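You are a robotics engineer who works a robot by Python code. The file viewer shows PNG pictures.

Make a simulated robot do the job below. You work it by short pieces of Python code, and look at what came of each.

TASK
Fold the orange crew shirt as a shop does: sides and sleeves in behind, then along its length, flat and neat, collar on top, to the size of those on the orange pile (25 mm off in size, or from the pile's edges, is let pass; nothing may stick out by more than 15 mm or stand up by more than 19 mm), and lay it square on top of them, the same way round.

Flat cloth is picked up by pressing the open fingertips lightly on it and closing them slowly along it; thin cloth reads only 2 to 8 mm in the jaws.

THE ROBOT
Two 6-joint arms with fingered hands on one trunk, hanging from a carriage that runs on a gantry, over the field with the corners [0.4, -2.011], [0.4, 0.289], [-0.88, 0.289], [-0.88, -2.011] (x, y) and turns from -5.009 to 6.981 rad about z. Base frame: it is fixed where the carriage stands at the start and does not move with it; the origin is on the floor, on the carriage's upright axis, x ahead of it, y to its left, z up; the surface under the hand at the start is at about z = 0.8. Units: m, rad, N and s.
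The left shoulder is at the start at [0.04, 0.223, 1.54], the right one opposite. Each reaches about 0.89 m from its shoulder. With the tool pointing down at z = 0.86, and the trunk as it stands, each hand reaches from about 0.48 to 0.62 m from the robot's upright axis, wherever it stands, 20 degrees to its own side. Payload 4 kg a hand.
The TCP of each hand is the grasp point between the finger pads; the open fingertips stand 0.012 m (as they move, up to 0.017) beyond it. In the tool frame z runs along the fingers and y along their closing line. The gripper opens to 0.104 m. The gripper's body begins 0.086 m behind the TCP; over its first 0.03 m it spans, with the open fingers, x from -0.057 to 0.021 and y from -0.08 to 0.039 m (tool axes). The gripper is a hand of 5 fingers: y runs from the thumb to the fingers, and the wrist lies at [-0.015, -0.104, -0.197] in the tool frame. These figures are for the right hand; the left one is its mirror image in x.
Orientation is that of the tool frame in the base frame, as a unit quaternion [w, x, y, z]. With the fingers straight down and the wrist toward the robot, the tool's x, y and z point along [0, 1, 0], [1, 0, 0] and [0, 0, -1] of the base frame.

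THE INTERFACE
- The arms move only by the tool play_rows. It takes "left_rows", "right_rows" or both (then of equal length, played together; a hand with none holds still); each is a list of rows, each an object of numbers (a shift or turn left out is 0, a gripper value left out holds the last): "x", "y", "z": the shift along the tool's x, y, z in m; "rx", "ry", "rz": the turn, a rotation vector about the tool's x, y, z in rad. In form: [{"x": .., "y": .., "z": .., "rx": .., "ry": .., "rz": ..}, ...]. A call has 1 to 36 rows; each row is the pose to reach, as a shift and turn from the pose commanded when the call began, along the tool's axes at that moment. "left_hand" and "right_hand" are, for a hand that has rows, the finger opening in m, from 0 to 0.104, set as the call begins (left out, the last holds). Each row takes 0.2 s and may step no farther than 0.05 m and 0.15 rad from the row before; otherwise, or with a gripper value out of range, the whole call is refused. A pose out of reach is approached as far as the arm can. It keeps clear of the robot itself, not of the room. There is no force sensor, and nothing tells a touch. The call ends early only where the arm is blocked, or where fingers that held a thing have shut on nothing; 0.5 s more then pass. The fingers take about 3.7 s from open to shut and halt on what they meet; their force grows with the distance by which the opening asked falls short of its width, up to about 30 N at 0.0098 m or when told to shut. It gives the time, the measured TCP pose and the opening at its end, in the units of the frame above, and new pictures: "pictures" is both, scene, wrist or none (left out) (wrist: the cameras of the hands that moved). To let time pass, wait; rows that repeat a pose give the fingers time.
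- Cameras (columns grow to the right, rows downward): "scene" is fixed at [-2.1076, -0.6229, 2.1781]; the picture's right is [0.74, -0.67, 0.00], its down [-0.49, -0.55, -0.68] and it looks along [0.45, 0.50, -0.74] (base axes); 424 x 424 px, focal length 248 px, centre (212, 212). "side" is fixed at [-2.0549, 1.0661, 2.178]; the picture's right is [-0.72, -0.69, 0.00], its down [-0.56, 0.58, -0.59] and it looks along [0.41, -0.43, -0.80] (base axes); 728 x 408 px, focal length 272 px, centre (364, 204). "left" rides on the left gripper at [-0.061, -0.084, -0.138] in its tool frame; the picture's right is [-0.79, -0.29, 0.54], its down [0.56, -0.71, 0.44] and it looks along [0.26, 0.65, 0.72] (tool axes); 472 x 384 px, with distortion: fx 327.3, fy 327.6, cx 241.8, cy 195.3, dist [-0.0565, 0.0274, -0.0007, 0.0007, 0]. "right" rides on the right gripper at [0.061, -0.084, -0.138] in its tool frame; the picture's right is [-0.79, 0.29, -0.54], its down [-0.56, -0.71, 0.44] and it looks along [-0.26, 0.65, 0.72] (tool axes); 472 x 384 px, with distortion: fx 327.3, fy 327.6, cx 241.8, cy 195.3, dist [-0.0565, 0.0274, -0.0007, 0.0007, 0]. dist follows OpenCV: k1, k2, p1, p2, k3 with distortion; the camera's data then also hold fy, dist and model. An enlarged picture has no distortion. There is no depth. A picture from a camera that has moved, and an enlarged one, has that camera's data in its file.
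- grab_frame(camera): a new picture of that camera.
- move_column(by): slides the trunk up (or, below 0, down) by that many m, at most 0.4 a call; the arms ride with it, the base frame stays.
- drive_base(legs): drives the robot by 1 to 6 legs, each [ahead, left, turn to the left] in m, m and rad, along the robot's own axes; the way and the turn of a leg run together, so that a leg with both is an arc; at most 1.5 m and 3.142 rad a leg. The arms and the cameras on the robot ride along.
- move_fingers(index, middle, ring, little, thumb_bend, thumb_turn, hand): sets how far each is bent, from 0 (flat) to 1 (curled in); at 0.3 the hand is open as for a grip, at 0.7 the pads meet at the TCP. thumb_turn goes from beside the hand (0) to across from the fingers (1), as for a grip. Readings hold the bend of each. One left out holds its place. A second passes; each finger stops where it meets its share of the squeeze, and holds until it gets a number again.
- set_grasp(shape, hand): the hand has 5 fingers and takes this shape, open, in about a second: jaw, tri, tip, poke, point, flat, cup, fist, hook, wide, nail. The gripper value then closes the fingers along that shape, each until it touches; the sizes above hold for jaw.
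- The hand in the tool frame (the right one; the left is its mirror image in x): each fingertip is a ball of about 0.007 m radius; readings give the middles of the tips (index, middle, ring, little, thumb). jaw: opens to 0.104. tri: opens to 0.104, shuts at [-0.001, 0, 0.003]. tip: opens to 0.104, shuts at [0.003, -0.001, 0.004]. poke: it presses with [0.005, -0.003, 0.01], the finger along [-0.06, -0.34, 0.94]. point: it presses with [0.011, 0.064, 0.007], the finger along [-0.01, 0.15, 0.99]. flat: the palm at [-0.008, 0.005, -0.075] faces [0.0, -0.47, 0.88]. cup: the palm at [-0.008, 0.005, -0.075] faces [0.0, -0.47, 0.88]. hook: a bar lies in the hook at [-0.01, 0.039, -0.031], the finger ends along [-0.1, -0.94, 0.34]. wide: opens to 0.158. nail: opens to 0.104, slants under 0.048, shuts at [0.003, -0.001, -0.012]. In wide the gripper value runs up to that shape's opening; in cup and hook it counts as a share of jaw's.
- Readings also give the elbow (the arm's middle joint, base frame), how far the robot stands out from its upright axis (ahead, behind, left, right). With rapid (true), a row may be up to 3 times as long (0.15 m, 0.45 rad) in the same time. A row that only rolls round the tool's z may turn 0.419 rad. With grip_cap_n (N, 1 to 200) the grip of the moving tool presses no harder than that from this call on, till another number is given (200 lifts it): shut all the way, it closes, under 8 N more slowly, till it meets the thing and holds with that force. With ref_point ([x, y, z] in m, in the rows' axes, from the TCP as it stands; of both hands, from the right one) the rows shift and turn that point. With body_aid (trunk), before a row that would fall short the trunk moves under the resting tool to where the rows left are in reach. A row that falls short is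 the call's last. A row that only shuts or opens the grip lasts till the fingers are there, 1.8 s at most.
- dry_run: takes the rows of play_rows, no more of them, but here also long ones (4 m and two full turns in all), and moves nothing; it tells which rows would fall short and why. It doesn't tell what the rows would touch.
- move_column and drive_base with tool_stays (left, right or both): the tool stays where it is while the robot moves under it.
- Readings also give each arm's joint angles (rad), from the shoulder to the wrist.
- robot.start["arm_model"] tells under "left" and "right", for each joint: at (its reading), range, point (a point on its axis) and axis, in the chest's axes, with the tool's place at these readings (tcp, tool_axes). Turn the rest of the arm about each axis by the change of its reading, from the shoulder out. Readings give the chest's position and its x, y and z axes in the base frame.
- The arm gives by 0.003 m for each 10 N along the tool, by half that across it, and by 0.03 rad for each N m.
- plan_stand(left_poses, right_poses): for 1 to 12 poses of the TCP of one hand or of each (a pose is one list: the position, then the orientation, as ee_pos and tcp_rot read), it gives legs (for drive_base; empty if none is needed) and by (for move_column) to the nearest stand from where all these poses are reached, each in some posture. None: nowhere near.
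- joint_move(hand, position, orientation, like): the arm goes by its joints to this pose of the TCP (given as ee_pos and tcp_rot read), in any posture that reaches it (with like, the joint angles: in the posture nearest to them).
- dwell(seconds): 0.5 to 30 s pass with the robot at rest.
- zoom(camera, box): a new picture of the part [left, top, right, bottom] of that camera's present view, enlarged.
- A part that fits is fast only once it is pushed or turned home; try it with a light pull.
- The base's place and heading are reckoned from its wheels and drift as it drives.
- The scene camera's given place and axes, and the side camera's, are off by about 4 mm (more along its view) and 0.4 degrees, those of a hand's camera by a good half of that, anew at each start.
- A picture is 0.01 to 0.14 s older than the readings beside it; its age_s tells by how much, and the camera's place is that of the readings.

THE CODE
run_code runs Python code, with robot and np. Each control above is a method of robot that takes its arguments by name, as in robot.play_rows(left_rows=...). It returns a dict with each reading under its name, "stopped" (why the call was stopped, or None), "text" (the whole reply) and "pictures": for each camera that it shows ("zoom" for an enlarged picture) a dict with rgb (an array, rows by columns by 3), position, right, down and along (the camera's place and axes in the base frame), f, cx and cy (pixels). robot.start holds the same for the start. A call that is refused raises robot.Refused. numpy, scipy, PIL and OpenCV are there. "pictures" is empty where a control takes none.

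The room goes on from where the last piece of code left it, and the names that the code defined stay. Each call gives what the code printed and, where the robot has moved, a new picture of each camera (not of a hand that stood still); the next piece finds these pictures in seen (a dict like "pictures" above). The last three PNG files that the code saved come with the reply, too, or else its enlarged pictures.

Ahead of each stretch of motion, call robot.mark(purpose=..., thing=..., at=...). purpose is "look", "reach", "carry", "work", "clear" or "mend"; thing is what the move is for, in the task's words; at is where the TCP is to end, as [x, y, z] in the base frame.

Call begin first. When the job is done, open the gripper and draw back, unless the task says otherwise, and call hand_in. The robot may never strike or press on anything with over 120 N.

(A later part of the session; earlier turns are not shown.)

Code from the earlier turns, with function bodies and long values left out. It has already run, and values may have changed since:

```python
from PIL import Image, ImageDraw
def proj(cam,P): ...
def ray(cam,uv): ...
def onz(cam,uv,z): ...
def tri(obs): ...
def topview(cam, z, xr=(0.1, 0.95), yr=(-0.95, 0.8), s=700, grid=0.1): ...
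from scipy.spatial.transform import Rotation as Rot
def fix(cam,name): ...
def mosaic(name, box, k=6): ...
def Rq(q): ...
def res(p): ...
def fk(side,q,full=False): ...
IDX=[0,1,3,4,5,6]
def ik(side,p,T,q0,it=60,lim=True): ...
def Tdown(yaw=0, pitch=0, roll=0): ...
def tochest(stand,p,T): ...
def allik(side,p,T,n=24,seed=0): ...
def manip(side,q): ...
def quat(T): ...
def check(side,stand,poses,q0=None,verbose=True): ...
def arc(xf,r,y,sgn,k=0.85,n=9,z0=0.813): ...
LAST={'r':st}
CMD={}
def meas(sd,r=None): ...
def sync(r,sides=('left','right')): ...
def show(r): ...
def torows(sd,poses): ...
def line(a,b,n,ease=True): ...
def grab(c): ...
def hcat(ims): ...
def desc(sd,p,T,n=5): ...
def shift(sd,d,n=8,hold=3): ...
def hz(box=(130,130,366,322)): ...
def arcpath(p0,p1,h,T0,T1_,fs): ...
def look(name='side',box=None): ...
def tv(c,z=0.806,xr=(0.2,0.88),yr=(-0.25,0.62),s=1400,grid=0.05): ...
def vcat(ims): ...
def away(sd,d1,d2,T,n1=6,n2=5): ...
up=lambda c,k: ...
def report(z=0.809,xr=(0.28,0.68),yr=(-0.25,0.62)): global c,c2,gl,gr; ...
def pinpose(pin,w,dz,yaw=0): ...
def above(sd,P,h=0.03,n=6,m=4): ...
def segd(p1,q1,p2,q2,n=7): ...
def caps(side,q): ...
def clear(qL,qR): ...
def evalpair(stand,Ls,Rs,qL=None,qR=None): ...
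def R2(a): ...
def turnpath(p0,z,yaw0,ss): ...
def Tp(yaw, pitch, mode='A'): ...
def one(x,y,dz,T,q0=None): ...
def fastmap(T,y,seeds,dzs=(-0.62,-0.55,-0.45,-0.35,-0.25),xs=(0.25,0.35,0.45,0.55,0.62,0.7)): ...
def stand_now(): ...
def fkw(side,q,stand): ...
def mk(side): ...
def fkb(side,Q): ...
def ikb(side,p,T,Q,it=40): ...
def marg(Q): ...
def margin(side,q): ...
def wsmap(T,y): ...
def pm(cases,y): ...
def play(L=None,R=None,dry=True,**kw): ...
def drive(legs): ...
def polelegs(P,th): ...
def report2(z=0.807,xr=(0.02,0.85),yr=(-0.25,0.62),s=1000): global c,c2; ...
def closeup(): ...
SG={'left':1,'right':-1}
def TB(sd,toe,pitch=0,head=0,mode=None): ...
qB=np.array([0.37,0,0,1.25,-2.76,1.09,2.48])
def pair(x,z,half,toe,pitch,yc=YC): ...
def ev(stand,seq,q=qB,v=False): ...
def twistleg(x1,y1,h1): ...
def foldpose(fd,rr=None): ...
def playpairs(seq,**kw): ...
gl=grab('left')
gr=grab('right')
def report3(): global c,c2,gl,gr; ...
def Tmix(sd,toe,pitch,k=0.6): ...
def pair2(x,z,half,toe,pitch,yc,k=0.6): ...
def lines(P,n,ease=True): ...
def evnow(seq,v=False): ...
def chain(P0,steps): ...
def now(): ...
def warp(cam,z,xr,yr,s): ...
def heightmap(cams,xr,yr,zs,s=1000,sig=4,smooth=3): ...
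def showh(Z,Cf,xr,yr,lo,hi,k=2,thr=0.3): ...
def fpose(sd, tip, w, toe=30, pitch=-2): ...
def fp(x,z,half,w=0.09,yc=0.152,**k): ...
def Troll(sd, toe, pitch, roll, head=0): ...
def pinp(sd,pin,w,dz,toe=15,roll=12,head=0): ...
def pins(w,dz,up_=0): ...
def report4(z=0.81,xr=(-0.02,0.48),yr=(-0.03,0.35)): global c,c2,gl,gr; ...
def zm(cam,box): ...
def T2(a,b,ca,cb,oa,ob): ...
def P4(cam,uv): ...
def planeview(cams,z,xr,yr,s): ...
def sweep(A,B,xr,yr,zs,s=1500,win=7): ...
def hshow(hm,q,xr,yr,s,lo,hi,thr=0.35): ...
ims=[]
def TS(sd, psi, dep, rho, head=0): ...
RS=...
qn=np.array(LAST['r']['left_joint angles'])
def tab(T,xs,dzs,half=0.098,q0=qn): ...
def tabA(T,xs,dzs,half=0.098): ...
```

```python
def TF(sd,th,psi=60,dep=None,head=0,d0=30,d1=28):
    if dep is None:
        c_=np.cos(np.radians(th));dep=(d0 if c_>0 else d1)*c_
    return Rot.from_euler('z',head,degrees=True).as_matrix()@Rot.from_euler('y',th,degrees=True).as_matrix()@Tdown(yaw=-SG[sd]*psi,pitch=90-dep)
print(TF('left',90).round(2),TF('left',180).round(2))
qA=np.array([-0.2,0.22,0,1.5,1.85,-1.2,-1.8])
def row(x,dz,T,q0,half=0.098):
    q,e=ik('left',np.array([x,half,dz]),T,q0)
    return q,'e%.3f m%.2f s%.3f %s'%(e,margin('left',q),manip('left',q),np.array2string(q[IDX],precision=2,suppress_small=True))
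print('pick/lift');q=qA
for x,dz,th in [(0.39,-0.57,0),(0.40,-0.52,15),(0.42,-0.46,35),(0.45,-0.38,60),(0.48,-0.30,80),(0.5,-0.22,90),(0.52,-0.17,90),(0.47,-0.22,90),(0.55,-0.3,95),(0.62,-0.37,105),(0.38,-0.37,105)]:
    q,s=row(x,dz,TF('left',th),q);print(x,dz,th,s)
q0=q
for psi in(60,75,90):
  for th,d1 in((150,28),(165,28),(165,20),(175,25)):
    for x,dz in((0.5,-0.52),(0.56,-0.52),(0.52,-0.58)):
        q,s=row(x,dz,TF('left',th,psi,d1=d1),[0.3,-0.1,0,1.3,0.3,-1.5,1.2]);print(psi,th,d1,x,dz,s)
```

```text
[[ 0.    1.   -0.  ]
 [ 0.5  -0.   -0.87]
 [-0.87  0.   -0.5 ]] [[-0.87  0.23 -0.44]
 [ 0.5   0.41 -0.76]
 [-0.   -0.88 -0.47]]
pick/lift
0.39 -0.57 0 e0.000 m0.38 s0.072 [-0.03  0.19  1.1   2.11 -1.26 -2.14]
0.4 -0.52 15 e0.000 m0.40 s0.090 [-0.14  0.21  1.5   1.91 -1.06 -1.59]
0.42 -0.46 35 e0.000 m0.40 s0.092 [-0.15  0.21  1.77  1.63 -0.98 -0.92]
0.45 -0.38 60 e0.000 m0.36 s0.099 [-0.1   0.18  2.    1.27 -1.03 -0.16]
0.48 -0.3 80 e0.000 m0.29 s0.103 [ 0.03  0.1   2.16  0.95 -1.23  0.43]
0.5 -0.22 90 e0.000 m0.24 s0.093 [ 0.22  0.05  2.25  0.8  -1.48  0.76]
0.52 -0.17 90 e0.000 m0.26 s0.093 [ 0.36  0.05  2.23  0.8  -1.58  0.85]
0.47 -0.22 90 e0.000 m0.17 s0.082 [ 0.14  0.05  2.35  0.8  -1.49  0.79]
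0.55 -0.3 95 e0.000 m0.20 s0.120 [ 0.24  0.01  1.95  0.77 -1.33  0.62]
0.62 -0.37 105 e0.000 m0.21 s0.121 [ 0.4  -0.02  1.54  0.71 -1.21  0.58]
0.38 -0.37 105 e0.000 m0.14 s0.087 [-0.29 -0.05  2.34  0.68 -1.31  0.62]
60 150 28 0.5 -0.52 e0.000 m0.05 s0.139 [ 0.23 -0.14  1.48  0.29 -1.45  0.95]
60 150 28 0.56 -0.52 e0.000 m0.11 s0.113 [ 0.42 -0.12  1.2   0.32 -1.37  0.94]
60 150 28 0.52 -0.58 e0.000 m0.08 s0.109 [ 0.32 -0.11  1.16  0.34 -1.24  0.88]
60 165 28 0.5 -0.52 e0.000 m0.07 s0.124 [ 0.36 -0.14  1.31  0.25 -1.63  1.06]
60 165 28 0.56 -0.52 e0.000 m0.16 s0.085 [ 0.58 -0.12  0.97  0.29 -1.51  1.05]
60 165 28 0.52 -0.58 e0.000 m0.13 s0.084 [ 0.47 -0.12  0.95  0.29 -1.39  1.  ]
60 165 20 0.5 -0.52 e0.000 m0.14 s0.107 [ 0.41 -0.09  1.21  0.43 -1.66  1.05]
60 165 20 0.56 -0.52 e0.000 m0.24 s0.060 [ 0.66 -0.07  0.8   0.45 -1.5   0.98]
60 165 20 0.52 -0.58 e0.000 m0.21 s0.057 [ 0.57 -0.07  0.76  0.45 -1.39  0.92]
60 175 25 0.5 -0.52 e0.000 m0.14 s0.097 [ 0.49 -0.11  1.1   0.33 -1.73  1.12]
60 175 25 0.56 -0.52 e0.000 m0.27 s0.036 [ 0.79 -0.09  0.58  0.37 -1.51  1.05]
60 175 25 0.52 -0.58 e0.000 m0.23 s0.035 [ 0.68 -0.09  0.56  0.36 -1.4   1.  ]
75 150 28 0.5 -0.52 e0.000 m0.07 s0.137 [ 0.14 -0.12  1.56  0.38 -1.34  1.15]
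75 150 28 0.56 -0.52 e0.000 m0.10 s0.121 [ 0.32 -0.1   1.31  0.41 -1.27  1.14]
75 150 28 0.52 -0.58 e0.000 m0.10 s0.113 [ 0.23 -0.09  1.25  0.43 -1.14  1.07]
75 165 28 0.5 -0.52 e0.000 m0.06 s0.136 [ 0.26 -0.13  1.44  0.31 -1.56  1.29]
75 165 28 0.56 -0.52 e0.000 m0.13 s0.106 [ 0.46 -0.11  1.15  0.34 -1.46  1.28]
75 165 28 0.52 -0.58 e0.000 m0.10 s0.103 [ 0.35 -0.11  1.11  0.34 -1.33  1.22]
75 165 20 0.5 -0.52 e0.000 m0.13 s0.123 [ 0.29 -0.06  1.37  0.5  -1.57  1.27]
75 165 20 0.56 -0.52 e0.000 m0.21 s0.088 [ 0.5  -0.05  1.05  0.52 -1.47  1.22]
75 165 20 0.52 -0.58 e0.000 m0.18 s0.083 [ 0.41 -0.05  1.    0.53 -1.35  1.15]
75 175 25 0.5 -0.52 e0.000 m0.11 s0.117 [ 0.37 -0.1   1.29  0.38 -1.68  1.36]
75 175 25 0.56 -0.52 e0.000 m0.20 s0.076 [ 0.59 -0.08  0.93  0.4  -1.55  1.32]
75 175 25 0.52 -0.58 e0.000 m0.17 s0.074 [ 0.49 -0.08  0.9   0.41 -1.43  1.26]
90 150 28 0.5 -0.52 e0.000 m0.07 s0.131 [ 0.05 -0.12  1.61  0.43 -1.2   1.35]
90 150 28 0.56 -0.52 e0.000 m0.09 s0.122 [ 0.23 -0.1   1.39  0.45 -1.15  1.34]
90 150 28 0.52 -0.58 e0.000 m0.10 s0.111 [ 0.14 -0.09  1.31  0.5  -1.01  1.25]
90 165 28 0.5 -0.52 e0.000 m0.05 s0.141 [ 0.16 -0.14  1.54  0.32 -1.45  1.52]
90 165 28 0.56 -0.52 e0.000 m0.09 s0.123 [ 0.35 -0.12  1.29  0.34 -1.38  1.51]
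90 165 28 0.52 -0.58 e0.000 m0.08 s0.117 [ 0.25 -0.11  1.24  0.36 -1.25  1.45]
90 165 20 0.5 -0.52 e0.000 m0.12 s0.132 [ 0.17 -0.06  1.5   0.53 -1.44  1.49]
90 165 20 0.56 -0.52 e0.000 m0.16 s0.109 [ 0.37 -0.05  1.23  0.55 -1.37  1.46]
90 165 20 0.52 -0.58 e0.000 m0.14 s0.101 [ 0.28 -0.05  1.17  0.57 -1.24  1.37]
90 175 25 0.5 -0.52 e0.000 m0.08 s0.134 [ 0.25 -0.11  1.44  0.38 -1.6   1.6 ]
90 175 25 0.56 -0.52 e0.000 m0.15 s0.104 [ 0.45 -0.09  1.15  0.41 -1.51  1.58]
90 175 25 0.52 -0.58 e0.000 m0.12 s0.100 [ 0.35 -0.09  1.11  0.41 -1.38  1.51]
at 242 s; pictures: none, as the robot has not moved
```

```python
def pp(pl,pr,z,dz=0.028,toe=20,roll=12):return [pinp('left',[*pl,z],0.1,dz,toe,roll),pinp('right',[*pr,z],0.1,dz,toe,roll)]
PL0,PR0=(0.142,0.25),(0.172,0.055);PL1,PR1=(0.097,0.259),(0.152,0.071)
P1=pp(PL0,PR0,0.86);P2=pp(PL0,PR0,0.8095);P3=pp(PL1,PR1,0.8095);P4=pp(PL1,PR1,0.86)
seq1=chain(now(),[(P1,8,True),(P2,4,True)])
seq2=chain(P2,[(P3,6,True),(P4,3,True)])
oL,oR=evnow(seq1+seq2,True)
def tipsw(sd,P):return P[0]+np.array(LAST['r'][sd+'_fingertips'])@P[1].T
for s_ in seq1[::2]+[P2]:print(tipsw('left',s_[0])[[1,4]].round(3).tolist(),tipsw('right',s_[1])[[1,4]].round(3).tolist())
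print(tipsw('left',P2[0]).round(4),tipsw('right',P2[1]).round(4))
print([round(o[1],2) for o in oR])
```

```text
[-0.038  0.282  0.894] e0.000 m0.39 s0.069 [-0.61  0.23  2.05 -2.26  0.66  2.29] [-0.46  0.46  1.08]
[-0.021  0.28   0.893] e0.000 m0.39 s0.086 [-0.52  0.22  2.06 -2.39  0.78  2.46] [-0.44  0.46  1.07]
[-0.002  0.276  0.892] e0.000 m0.36 s0.103 [-0.43  0.19  2.05 -2.5   0.93  2.6 ] [-0.41  0.45  1.06]
[0.019 0.272 0.89 ] e0.000 m0.27 s0.113 [-0.32  0.15  2.01 -2.59  1.08  2.7 ] [-0.37  0.43  1.04]
[0.04  0.269 0.888] e0.000 m0.19 s0.120 [-0.21  0.11  1.96 -2.67  1.21  2.78] [-0.34  0.42  1.03]
[0.06  0.265 0.887] e0.000 m0.13 s0.125 [-0.11  0.07  1.9  -2.73  1.32  2.83] [-0.3   0.41  1.03]
[0.076 0.262 0.886] e0.000 m0.09 s0.130 [-0.03  0.05  1.83 -2.77  1.39  2.88] [-0.27  0.4   1.03]
[0.088 0.26  0.885] e0.000 m0.06 s0.133 [ 0.03  0.03  1.77 -2.8   1.44  2.9 ] [-0.25  0.39  1.03]
[0.088 0.26  0.875] e0.000 m0.06 s0.134 [ 0.02  0.03  1.75 -2.8   1.41  2.89] [-0.26  0.39  1.03]
[0.088 0.26  0.86 ] e0.000 m0.06 s0.135 [ 0.02  0.03  1.7  -2.8   1.36  2.88] [-0.26  0.39  1.03]
[0.088 0.26  0.845] e0.000 m0.07 s0.135 [ 0.01  0.03  1.66 -2.8   1.32  2.86] [-0.26  0.39  1.03]
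[0.088 0.26  0.834] e0.000 m0.07 s0.134 [ 0.01  0.03  1.63 -2.8   1.29  2.85] [-0.26  0.39  1.03]
[0.082 0.261 0.834] e0.000 m0.07 s0.134 [-0.    0.03  1.64 -2.79  1.29  2.85] [-0.27  0.39  1.03]
[0.074 0.263 0.834] e0.000 m0.08 s0.134 [-0.03  0.04  1.67 -2.79  1.29  2.85] [-0.27  0.4   1.03]
[0.065 0.265 0.834] e0.000 m0.08 s0.133 [-0.05  0.04  1.69 -2.78  1.29  2.85] [-0.28  0.4   1.03]
[0.056 0.267 0.834] e0.000 m0.09 s0.132 [-0.08  0.05  1.72 -2.78  1.29  2.86] [-0.29  0.4   1.03]
[0.048 0.268 0.834] e0.000 m0.09 s0.131 [-0.1   0.06  1.74 -2.77  1.29  2.86] [-0.3   0.4   1.03]
[0.043 0.269 0.834] e0.000 m0.10 s0.131 [-0.12  0.06  1.76 -2.77  1.29  2.86] [-0.3   0.4   1.03]
[0.043 0.269 0.849] e0.000 m0.09 s0.130 [-0.11  0.06  1.8  -2.77  1.33  2.88] [-0.3   0.4   1.03]
[0.043 0.269 0.87 ] e0.000 m0.09 s0.127 [-0.11  0.07  1.87 -2.77  1.4   2.9 ] [-0.3   0.41  1.03]
[0.043 0.269 0.885] e0.000 m0.08 s0.124 [-0.1   0.07  1.91 -2.77  1.44  2.92] [-0.3   0.41  1.03]
err 0.0001 margin 0.06 sv 0.069 clear 0.128
[[0.016, 0.259, 0.908], [-0.084, 0.313, 0.874]] [[0.018, 0.077, 0.907], [-0.083, 0.022, 0.873]]
[[0.055, 0.256, 0.896], [-0.053, 0.304, 0.88]] [[0.065, 0.071, 0.895], [-0.043, 0.022, 0.879]]
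[[0.098, 0.253, 0.882], [-0.014, 0.293, 0.887]] [[0.118, 0.064, 0.882], [0.005, 0.023, 0.887]]
[[0.133, 0.25, 0.87], [0.021, 0.283, 0.893]] [[0.161, 0.058, 0.87], [0.048, 0.024, 0.893]]
[[0.144, 0.249, 0.856], [0.033, 0.28, 0.885]] [[0.174, 0.056, 0.856], [0.062, 0.025, 0.885]]
[[0.144, 0.249, 0.826], [0.033, 0.28, 0.855]] [[0.174, 0.056, 0.826], [0.062, 0.025, 0.855]]
[[0.144, 0.249, 0.816], [0.033, 0.28, 0.845]] [[0.174, 0.056, 0.816], [0.062, 0.025, 0.845]]
[[0.1345 0.2302 0.8215]
 [0.144  0.2493 0.8158]
 [0.1512 0.2697 0.816 ]
 [0.1594 0.2953 0.8287]
 [0.0327 0.2799 0.8449]] [[0.166  0.075  0.8215]
 [0.1739 0.0558 0.8157]
 [0.1813 0.0362 0.8156]
 [0.1878 0.0091 0.8292]
 [0.0619 0.0246 0.8451]]
[np.float64(0.32), np.float64(0.33), np.float64(0.33), np.float64(0.26), np.float64(0.2), np.float64(0.16), np.float64(0.12), np.float64(0.1), np.float64(0.1), np.float64(0.1), np.float64(0.1), np.float64(0.11), np.float64(0.1), np.float64(0.09), np.float64(0.09), np.float64(0.08), np.float64(0.07), np.float64(0.06), np.float64(0.06), np.float64(0.06), np.float64(0.06)]
at 242 s; pictures: none, as the robot has not moved
```

```python
kw=dict(dz=0.024,toe=26,roll=12)
P1=pp(PL0,PR0,0.855,**kw);P2=pp(PL0,PR0,0.8095,**kw);P3=pp(PL1,PR1,0.8095,**kw);P4=pp(PL1,PR1,0.86,**kw)
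seq1=chain(now(),[(P1,7,True),(P2,4,True)]);seq2=chain(P2,[(P3,7,True)])
evnow(seq1+seq2)
robot.mark(purpose='reach',thing='orange crew shirt',at=[float(v) for v in P2[0][0]])
playpairs(seq1)
robot.mark(purpose='work',thing='orange crew shirt',at=[float(v) for v in P3[0][0]])
playpairs(seq2)
report4(xr=(-0.04,0.46))
hcat([up(gl,2),up(gr,2)]).save('c.png')
```

```text
err 0.0001 margin 0.15 sv 0.071 clear 0.137
t 246.0 stopped None chest [-0.3347, 0.1601, 1.3759] base [-0.332, 0.1634, 0.003]
  left [0.0886 0.2665 0.8328] dev [0.  0.4 0.4] rot [0.004 0.001 0.   ] w 0.0971 bend [0.31, 0.31, 0.3, 0.3, 0.34, 0.98] tipz [0.8144 0.8101 0.8094 0.8221 0.8343]
  right [0.119  0.0391 0.8338] dev [0.4 0.2 1.4] rot [-0.    -0.004  0.   ] w 0.1028 bend [0.31, 0.3, 0.3, 0.31, 0.3, 0.98] tipz [0.8161 0.8105 0.8103 0.8239 0.8351]
t 248.6 stopped None chest [-0.3344, 0.1599, 1.3759] base [-0.332, 0.1634, 0.003]
  left [0.0445 0.2749 0.8326] dev [ 0.9 -0.2  0.2] rot [ 0.003 -0.002  0.   ] w 0.0968 bend [0.31, 0.3, 0.3, 0.3, 0.34, 0.98] tipz [0.8144 0.8087 0.8094 0.8221 0.834 ]
  right [0.0993 0.0544 0.8334] dev [ 0.7 -0.5  1. ] rot [-0.001 -0.006  0.   ] w 0.103 bend [0.31, 0.3, 0.3, 0.31, 0.3, 0.98] tipz [0.8158 0.8101 0.8089 0.8237 0.8346]
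at 251 s; pictures: scene, right, left, side, a.png, b.png, c.png
```

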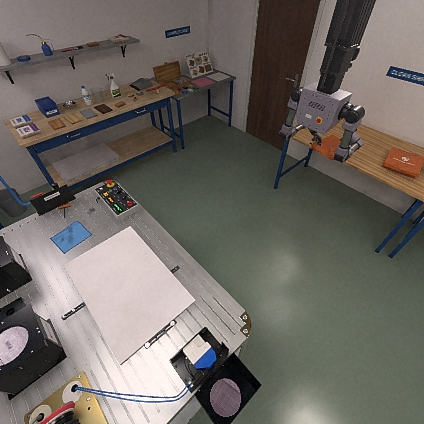

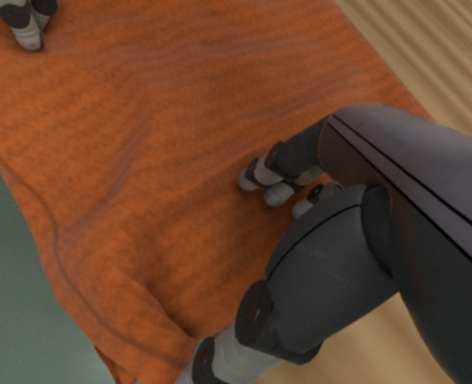

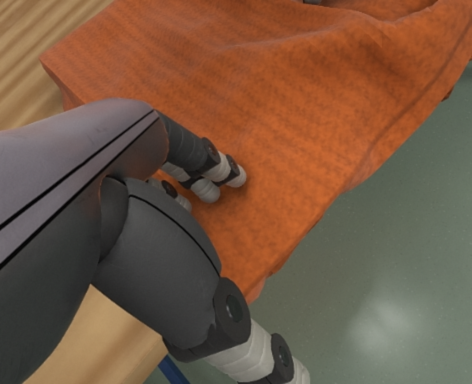

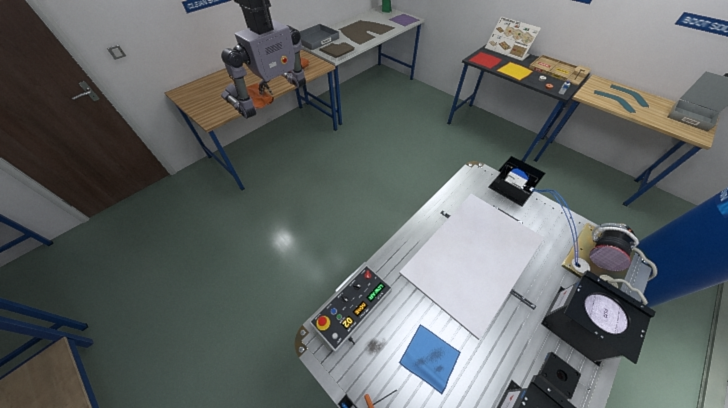

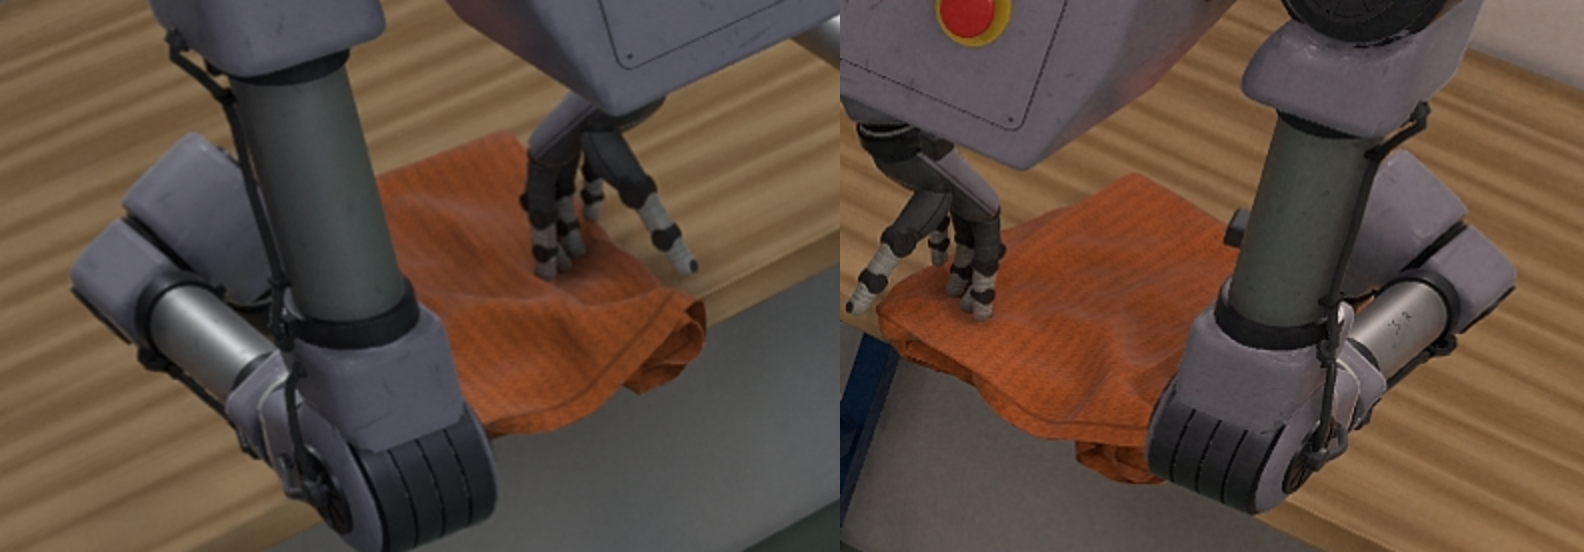

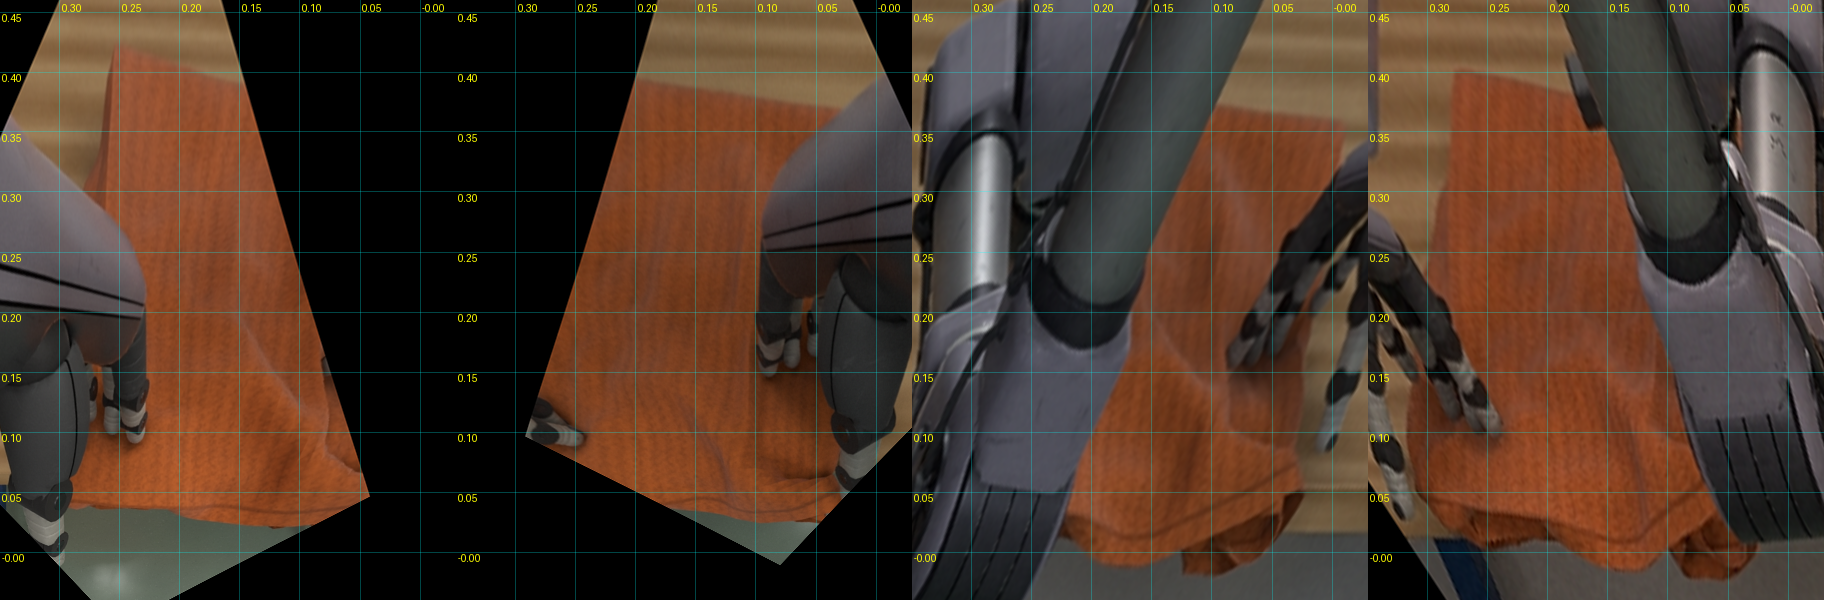

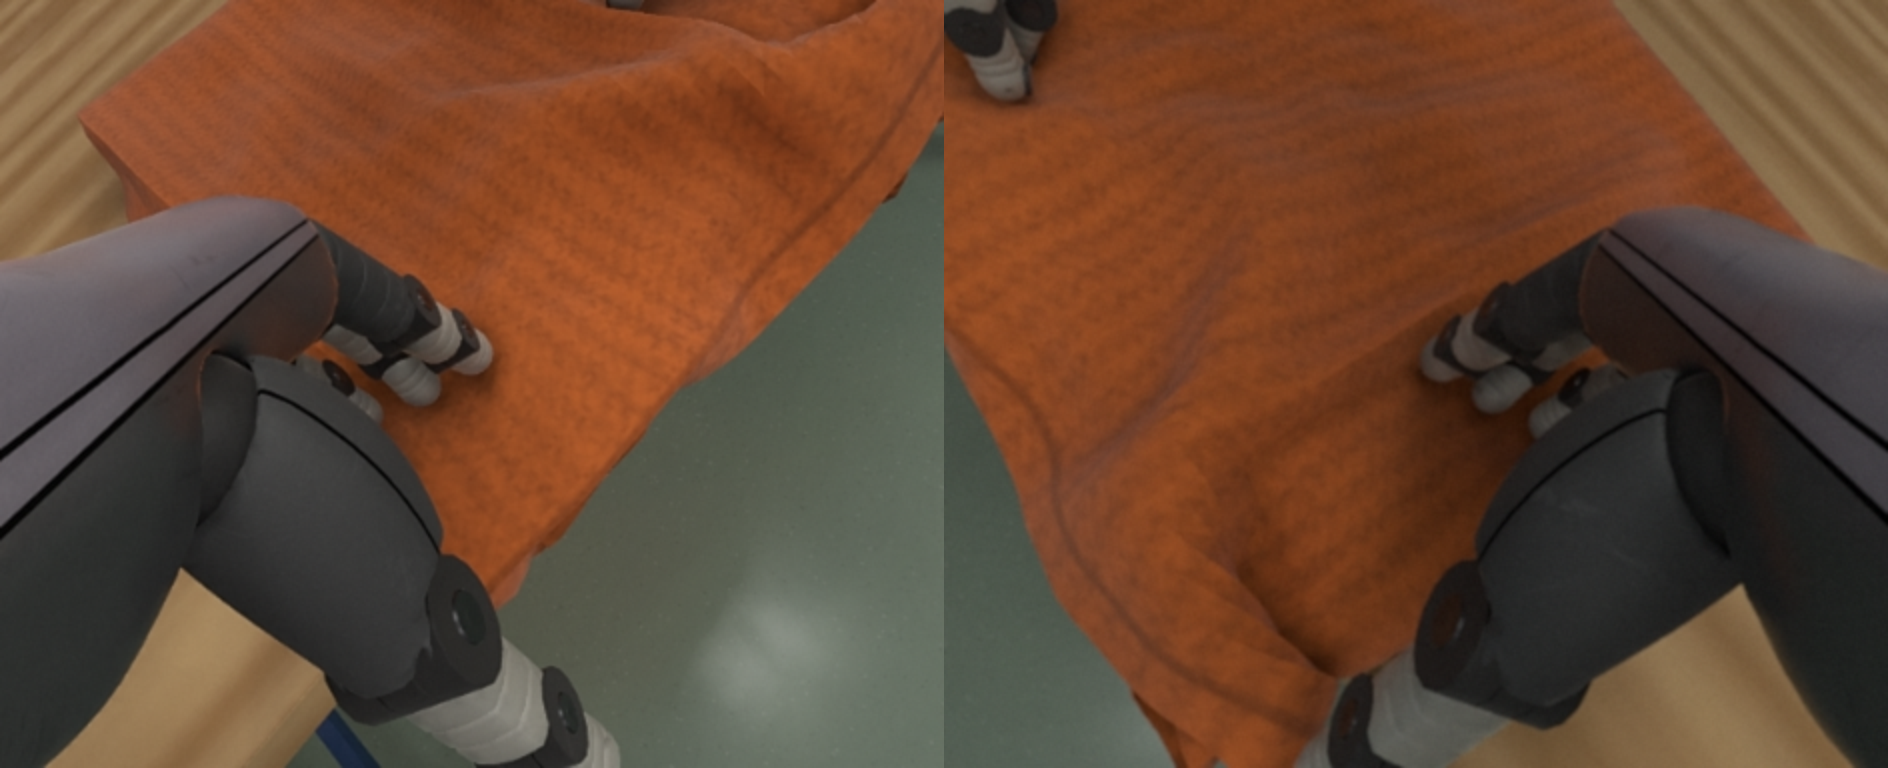

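```python
c=fix(mosaic('side',[243,88,283,113]),'side');c2=fix(mosaic('scene',[308,135,345,165]),'scene')
hcat([up(c,4),up(c2,4)]).save('a.png')
for x0 in (0.068,):
    print(proj(c2,np.array([[x0,0.3,0.8],[x0,0.24,0.8],[x0,0.0,0.8],[0.063,0.24,0.803],[0.02,0.25,0.79]]))[0]*4+[960,0])
```

```text
[[1069.2904  269.2737]
 [1197.4908  329.8001]
 [1743.7502  587.7017]
 [1193.0648  328.1089]
 [1103.4208  385.5072]]
at 254 s; pictures: a.png
```

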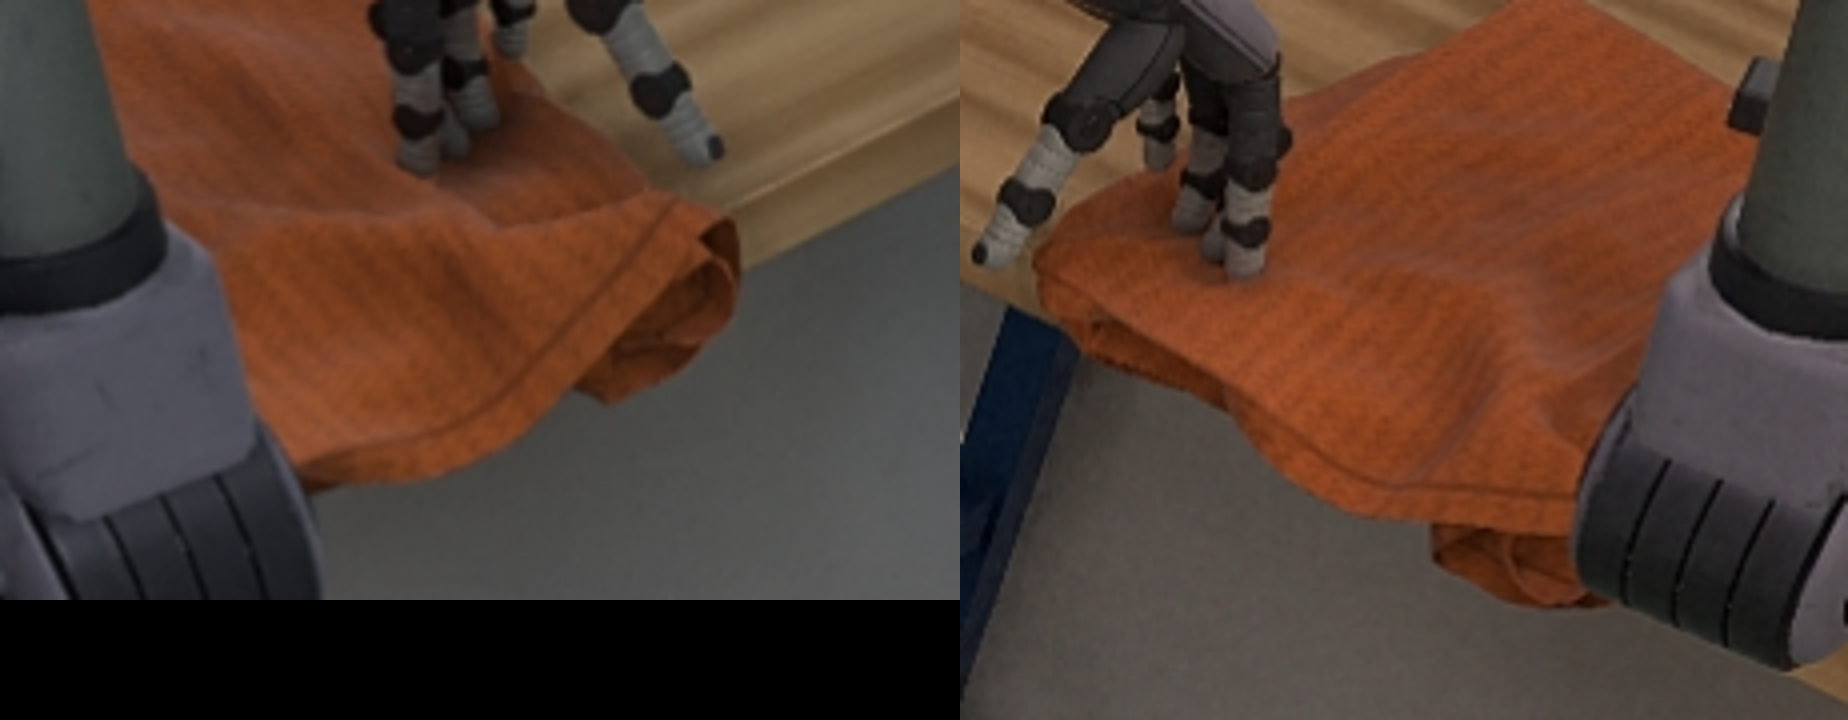

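```python
YP=0.165
st=stand_now();print(st)
def handpts(sd,p,T):
    sx=1 if sd=='right' else -1
    L=np.array([[0.011,0.058,0.01],[-0.031,0.059,0.007],[-0.055,0.055,-0.011],[0,-0.066,0.007],[0.061,-0.084,-0.138],[-0.057,-0.08,-0.1],[-0.057,0.039,-0.1],[0.021,0.039,-0.1],[-0.015,-0.104,-0.197]])*[sx,1,1]
    return p+L@T.T
def jpath(sd,P0,q0,P1,q1s):
    qa,e0=ik(sd,*tochest(st,*P0),q0);qb,e1=ik(sd,*tochest(st,*P1),q1s);print(sd,qa[IDX].round(2),qb[IDX].round(2),e0,e1)
    for s in np.linspace(0,1,11):
        p,T=fk(sd,qa+(qb-qa)*s);p=p+[st[0],st[1],st[3]];H=handpts(sd,p,T)
        print('  %.1f'%s,p.round(3),'maxx %.3f minz %.3f inner %.3f'%(H[:,0].max(),H[:,2].min(),(SG[sd]*(H[:,1]-YP)).min()))
    return qb
U0={sd:(CMD[sd][0]+[-0.03,SG[sd]*0.02,0.06],CMD[sd][1]) for sd in CMD}
U1={sd:(np.array([0.02,YP+SG[sd]*0.19,0.86]),TF(sd,0)) for sd in CMD}
QB={sd:jpath(sd,U0[sd],LAST['r'][sd+'_joint angles'],U1[sd],qA) for sd in CMD}
```

```text
(-0.3344, 0.1599, np.float64(-9.999999966666667e-05), 1.3759)
left [-0.17  0.21  1.97 -2.6   1.41  2.87] [-0.21  0.46  1.36  2.35 -1.23 -2.04] 6.087869959203938e-07 1.8332008586229834e-05
  0.0 [0.014 0.295 0.892] maxx 0.095 minz 0.869 inner 0.094
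  0.1 [0.047 0.25  0.956] maxx 0.124 minz 0.929 inner 0.036
  0.2 [0.095 0.26  1.031] maxx 0.160 minz 0.981 inner 0.051
  0.3 [0.15  0.33  1.077] maxx 0.196 minz 1.017 inner 0.132
  0.4 [0.192 0.434 1.06 ] maxx 0.233 minz 0.998 inner 0.245
  0.5 [0.201 0.522 0.978] maxx 0.245 minz 0.922 inner 0.307
  0.6 [0.169 0.557 0.867] maxx 0.223 minz 0.825 inner 0.332
  0.7 [0.113 0.529 0.779] maxx 0.177 minz 0.751 inner 0.333
  0.8 [0.058 0.461 0.746] maxx 0.131 minz 0.720 inner 0.257
  0.9 [0.025 0.391 0.777] maxx 0.098 minz 0.735 inner 0.180
  1.0 [0.02  0.355 0.86 ] maxx 0.077 minz 0.799 inner 0.152
right [-0.02  0.14  1.82 -2.65  1.43  2.83] [-0.22  0.44  1.38  2.33 -1.22 -2.04] 4.631185223935704e-07 9.373600487884033e-06
  0.0 [0.069 0.035 0.892] maxx 0.150 minz 0.869 inner 0.094
  0.1 [0.098 0.078 0.955] maxx 0.175 minz 0.928 inner 0.038
  0.2 [0.14  0.067 1.031] maxx 0.204 minz 0.980 inner 0.054
  0.3 [ 0.187 -0.005  1.079] maxx 0.231 minz 1.018 inner 0.136
  0.4 [ 0.222 -0.109  1.064] maxx 0.260 minz 1.001 inner 0.250
  0.5 [ 0.225 -0.198  0.983] maxx 0.267 minz 0.926 inner 0.310
  0.6 [ 0.191 -0.232  0.872] maxx 0.244 minz 0.828 inner 0.334
  0.7 [ 0.133 -0.203  0.782] maxx 0.196 minz 0.753 inner 0.334
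  0.8 [ 0.074 -0.134  0.747] maxx 0.146 minz 0.720 inner 0.261
  0.9 [ 0.034 -0.063  0.777] maxx 0.106 minz 0.735 inner 0.182
  1.0 [ 0.02  -0.025  0.86 ] maxx 0.077 minz 0.799 inner 0.152
at 254 s; pictures: none, as the robot has not moved
```

```python
for (x,h,z,toe,pit) in [(0.0,0.2,0.95,45,35),(0.0,0.19,0.98,55,50)]:
    print(x,h,z,toe,pit)
    U1={sd:(np.array([x,YP+SG[sd]*h,z]),Tdown(yaw=-SG[sd]*toe,pitch=pit)) for sd in CMD}
    QB={sd:jpath(sd,U0[sd],LAST['r'][sd+'_joint angles'],U1[sd],[-0.4,0.3,0,2.0,1.4,-0.9,-1.2]) for sd in ('right',)}
```

```text
0.0 0.2 0.95 45 35
right [-0.02  0.14  1.82 -2.65  1.43  2.83] [-0.62  0.56  2.29  1.32 -0.54 -0.94] 4.631185223935704e-07 2.8868870996059638e-05
  0.0 [0.069 0.035 0.892] maxx 0.150 minz 0.869 inner 0.094
  0.1 [0.074 0.071 0.95 ] maxx 0.151 minz 0.929 inner 0.045
  0.2 [0.08  0.083 1.024] maxx 0.149 minz 0.981 inner 0.033
  0.3 [0.089 0.062 1.098] maxx 0.143 minz 1.041 inner 0.059
  0.4 [0.103 0.013 1.153] maxx 0.141 minz 1.090 inner 0.116
  0.5 [ 0.119 -0.05   1.171] maxx 0.150 minz 1.107 inner 0.187
  0.6 [ 0.131 -0.108  1.149] maxx 0.163 minz 1.085 inner 0.249
  0.7 [ 0.131 -0.139  1.095] maxx 0.170 minz 1.034 inner 0.282
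  0.8 [ 0.11  -0.134  1.028] maxx 0.160 minz 0.974 inner 0.273
  0.9 [ 0.065 -0.095  0.973] maxx 0.123 minz 0.927 inner 0.225
  1.0 [ 0.    -0.035  0.95 ] maxx 0.066 minz 0.906 inner 0.155
0.0 0.19 0.98 55 50
right [-0.02  0.14  1.82 -2.65  1.43  2.83] [-0.54  0.8   2.1   2.35 -0.59 -1.74] 4.631185223935704e-07 6.051615328998438e-05
  0.0 [0.069 0.035 0.892] maxx 0.150 minz 0.869 inner 0.094
  0.1 [0.074 0.071 0.961] maxx 0.151 minz 0.936 inner 0.043
  0.2 [0.084 0.071 1.048] maxx 0.149 minz 0.999 inner 0.045
  0.3 [0.103 0.028 1.127] maxx 0.149 minz 1.066 inner 0.097
  0.4 [ 0.13  -0.048  1.171] maxx 0.160 minz 1.106 inner 0.182
  0.5 [ 0.157 -0.129  1.16 ] maxx 0.185 minz 1.094 inner 0.270
  0.6 [ 0.17  -0.183  1.101] maxx 0.204 minz 1.038 inner 0.326
  0.7 [ 0.158 -0.19   1.023] maxx 0.204 minz 0.966 inner 0.332
  0.8 [ 0.118 -0.152  0.961] maxx 0.174 minz 0.911 inner 0.285
  0.9 [ 0.06  -0.088  0.943] maxx 0.121 minz 0.895 inner 0.212
  1.0 [-0.    -0.025  0.98 ] maxx 0.060 minz 0.925 inner 0.147
at 254 s; pictures: none, as the robot has not moved
```

```python
U1={sd:(np.array([0.0,YP+SG[sd]*0.2,0.95]),Tdown(yaw=-SG[sd]*45,pitch=35)) for sd in CMD}
Ua=[(CMD[sd][0]+[0,0,0.035],CMD[sd][1]) for sd in('left','right')]
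Ub=[(np.array([0.02,YP+SG[sd]*0.16,0.93]),Troll(sd,35,5,10)) for sd in('left','right')]
seq=chain(now(),[(Ua,2,False),(Ub,4,True)]);evnow(seq)
robot.mark(purpose='reach',thing='orange crew shirt',at=[float(v) for v in U1['left'][0]])
playpairs(seq)
for sd in('left','right'):
    qb=jpath(sd,CMD[sd],LAST['r'][sd+'_joint angles'],U1[sd],[-0.4,0.3,0,2.0,1.4,-0.9,-1.2])
    try:
        r=robot.joint_move(hand=sd,position=[float(v) for v in U1[sd][0]],orientation=[float(v) for v in quat(U1[sd][1])],like=[float(v) for v in qb]);sync(r,[sd]);show(r);print(r[sd+'_joint angles'])
    except robot.Refused as e:print('refused',e);break
report4(xr=(-0.04,0.46));hcat([up(gl,2),up(gr,2)]).save('c.png')
```

```text
err 0.0000 margin 0.14 sv 0.107 clear 0.137
t 256.4 stopped None chest [-0.3345, 0.1601, 1.3758] base [-0.332, 0.1634, 0.003]
  left [0.0195 0.3243 0.9307] dev [-0.5 -0.7  0.7] rot [ 0.001  0.002 -0.003] w 0.0971 bend [0.31, 0.3, 0.3, 0.3, 0.34, 0.98] tipz [0.9268 0.9224 0.9221 0.9364 0.9166]
  right [0.0206 0.0051 0.9303] dev [0.6 0.1 0.3] rot [-0.005 -0.002  0.001] w 0.103 bend [0.31, 0.3, 0.3, 0.31, 0.3, 0.98] tipz [0.9269 0.9225 0.9221 0.9365 0.916 ]
left [-0.26  0.45  2.01 -2.23  1.11  2.69] [-0.63  0.63  2.28  1.39 -0.49 -0.96] 7.435117253962249e-06 4.0113567297944705e-05
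  0.0 [0.02  0.325 0.93 ] maxx 0.097 minz 0.917 inner 0.116
  0.1 [0.025 0.292 0.995] maxx 0.100 minz 0.962 inner 0.078
  0.2 [0.037 0.287 1.063] maxx 0.103 minz 1.014 inner 0.075
  0.3 [0.056 0.309 1.121] maxx 0.110 minz 1.063 inner 0.103
  0.4 [0.08  0.351 1.155] maxx 0.122 minz 1.093 inner 0.153
  0.5 [0.101 0.401 1.156] maxx 0.140 minz 1.093 inner 0.207
  0.6 [0.114 0.441 1.125] maxx 0.155 minz 1.063 inner 0.251
  0.7 [0.111 0.46  1.072] maxx 0.159 minz 1.015 inner 0.269
  0.8 [0.09  0.451 1.015] maxx 0.145 minz 0.964 inner 0.256
  0.9 [0.051 0.416 0.97 ] maxx 0.111 minz 0.925 inner 0.214
  1.0 [-0.     0.365  0.95 ] maxx 0.066 minz 0.906 inner 0.155
t 261.7 stopped None chest [-0.3347, 0.1604, 1.3766] base [-0.332, 0.1634, 0.003]
  left [0.0001 0.3651 0.9503] dev [0. 0. 0.] rot [0. 0. 0.] w 0.0973 bend [0.31, 0.3, 0.3, 0.3, 0.34, 0.98] tipz [0.9724 0.9733 0.9769 0.9895 0.9076]
  right [0.0199 0.0053 0.9302] dev [-0.1  0.3  0.2] rot [-0.004 -0.001  0.001] w 0.103 bend [0.31, 0.3, 0.3, 0.31, 0.3, 0.98] tipz [0.9268 0.9223 0.9219 0.9362 0.9159]
[-0.627, 0.621, 0.0, 2.281, 1.382, -0.492, -0.956]
right [-0.25  0.41  2.02 -2.27  1.13  2.69] [-0.62  0.56  2.29  1.32 -0.54 -0.94] 5.833539254861542e-06 2.8868870996059638e-05
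  0.0 [0.02  0.005 0.93 ] maxx 0.097 minz 0.917 inner 0.116
  0.1 [0.027 0.038 0.996] maxx 0.101 minz 0.962 inner 0.077
  0.2 [0.039 0.043 1.066] maxx 0.104 minz 1.016 inner 0.075
  0.3 [0.058 0.02  1.125] maxx 0.110 minz 1.067 inner 0.106
  0.4 [ 0.081 -0.025  1.16 ] maxx 0.121 minz 1.097 inner 0.157
  0.5 [ 0.102 -0.077  1.16 ] maxx 0.140 minz 1.096 inner 0.214
  0.6 [ 0.114 -0.118  1.128] maxx 0.154 minz 1.065 inner 0.259
  0.7 [ 0.112 -0.136  1.073] maxx 0.158 minz 1.016 inner 0.277
  0.8 [ 0.09  -0.126  1.015] maxx 0.145 minz 0.964 inner 0.262
  0.9 [ 0.052 -0.089  0.969] maxx 0.111 minz 0.924 inner 0.217
  1.0 [ 0.    -0.035  0.95 ] maxx 0.066 minz 0.906 inner 0.155
t 266.8 stopped None chest [-0.3346, 0.1601, 1.3758] base [-0.332, 0.1634, 0.003]
  left [-0.0001  0.3649  0.9501] dev [-0.2 -0.2 -0.2] rot [-0.002  0.001 -0.001] w 0.0973 bend [0.31, 0.3, 0.3, 0.3, 0.34, 0.98] tipz [0.9723 0.9732 0.9767 0.9892 0.9074]
  right [ 0.0004 -0.0347  0.95  ] dev [0. 0. 0.] rot [0. 0. 0.] w 0.103 bend [0.31, 0.3, 0.3, 0.31, 0.3, 0.98] tipz [0.9729 0.9733 0.9757 0.9884 0.9068]
[-0.614, 0.557, 0.0, 2.292, 1.323, -0.546, -0.939]
at 269 s; pictures: scene, right, left, side, a.png, b.png, c.png
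```

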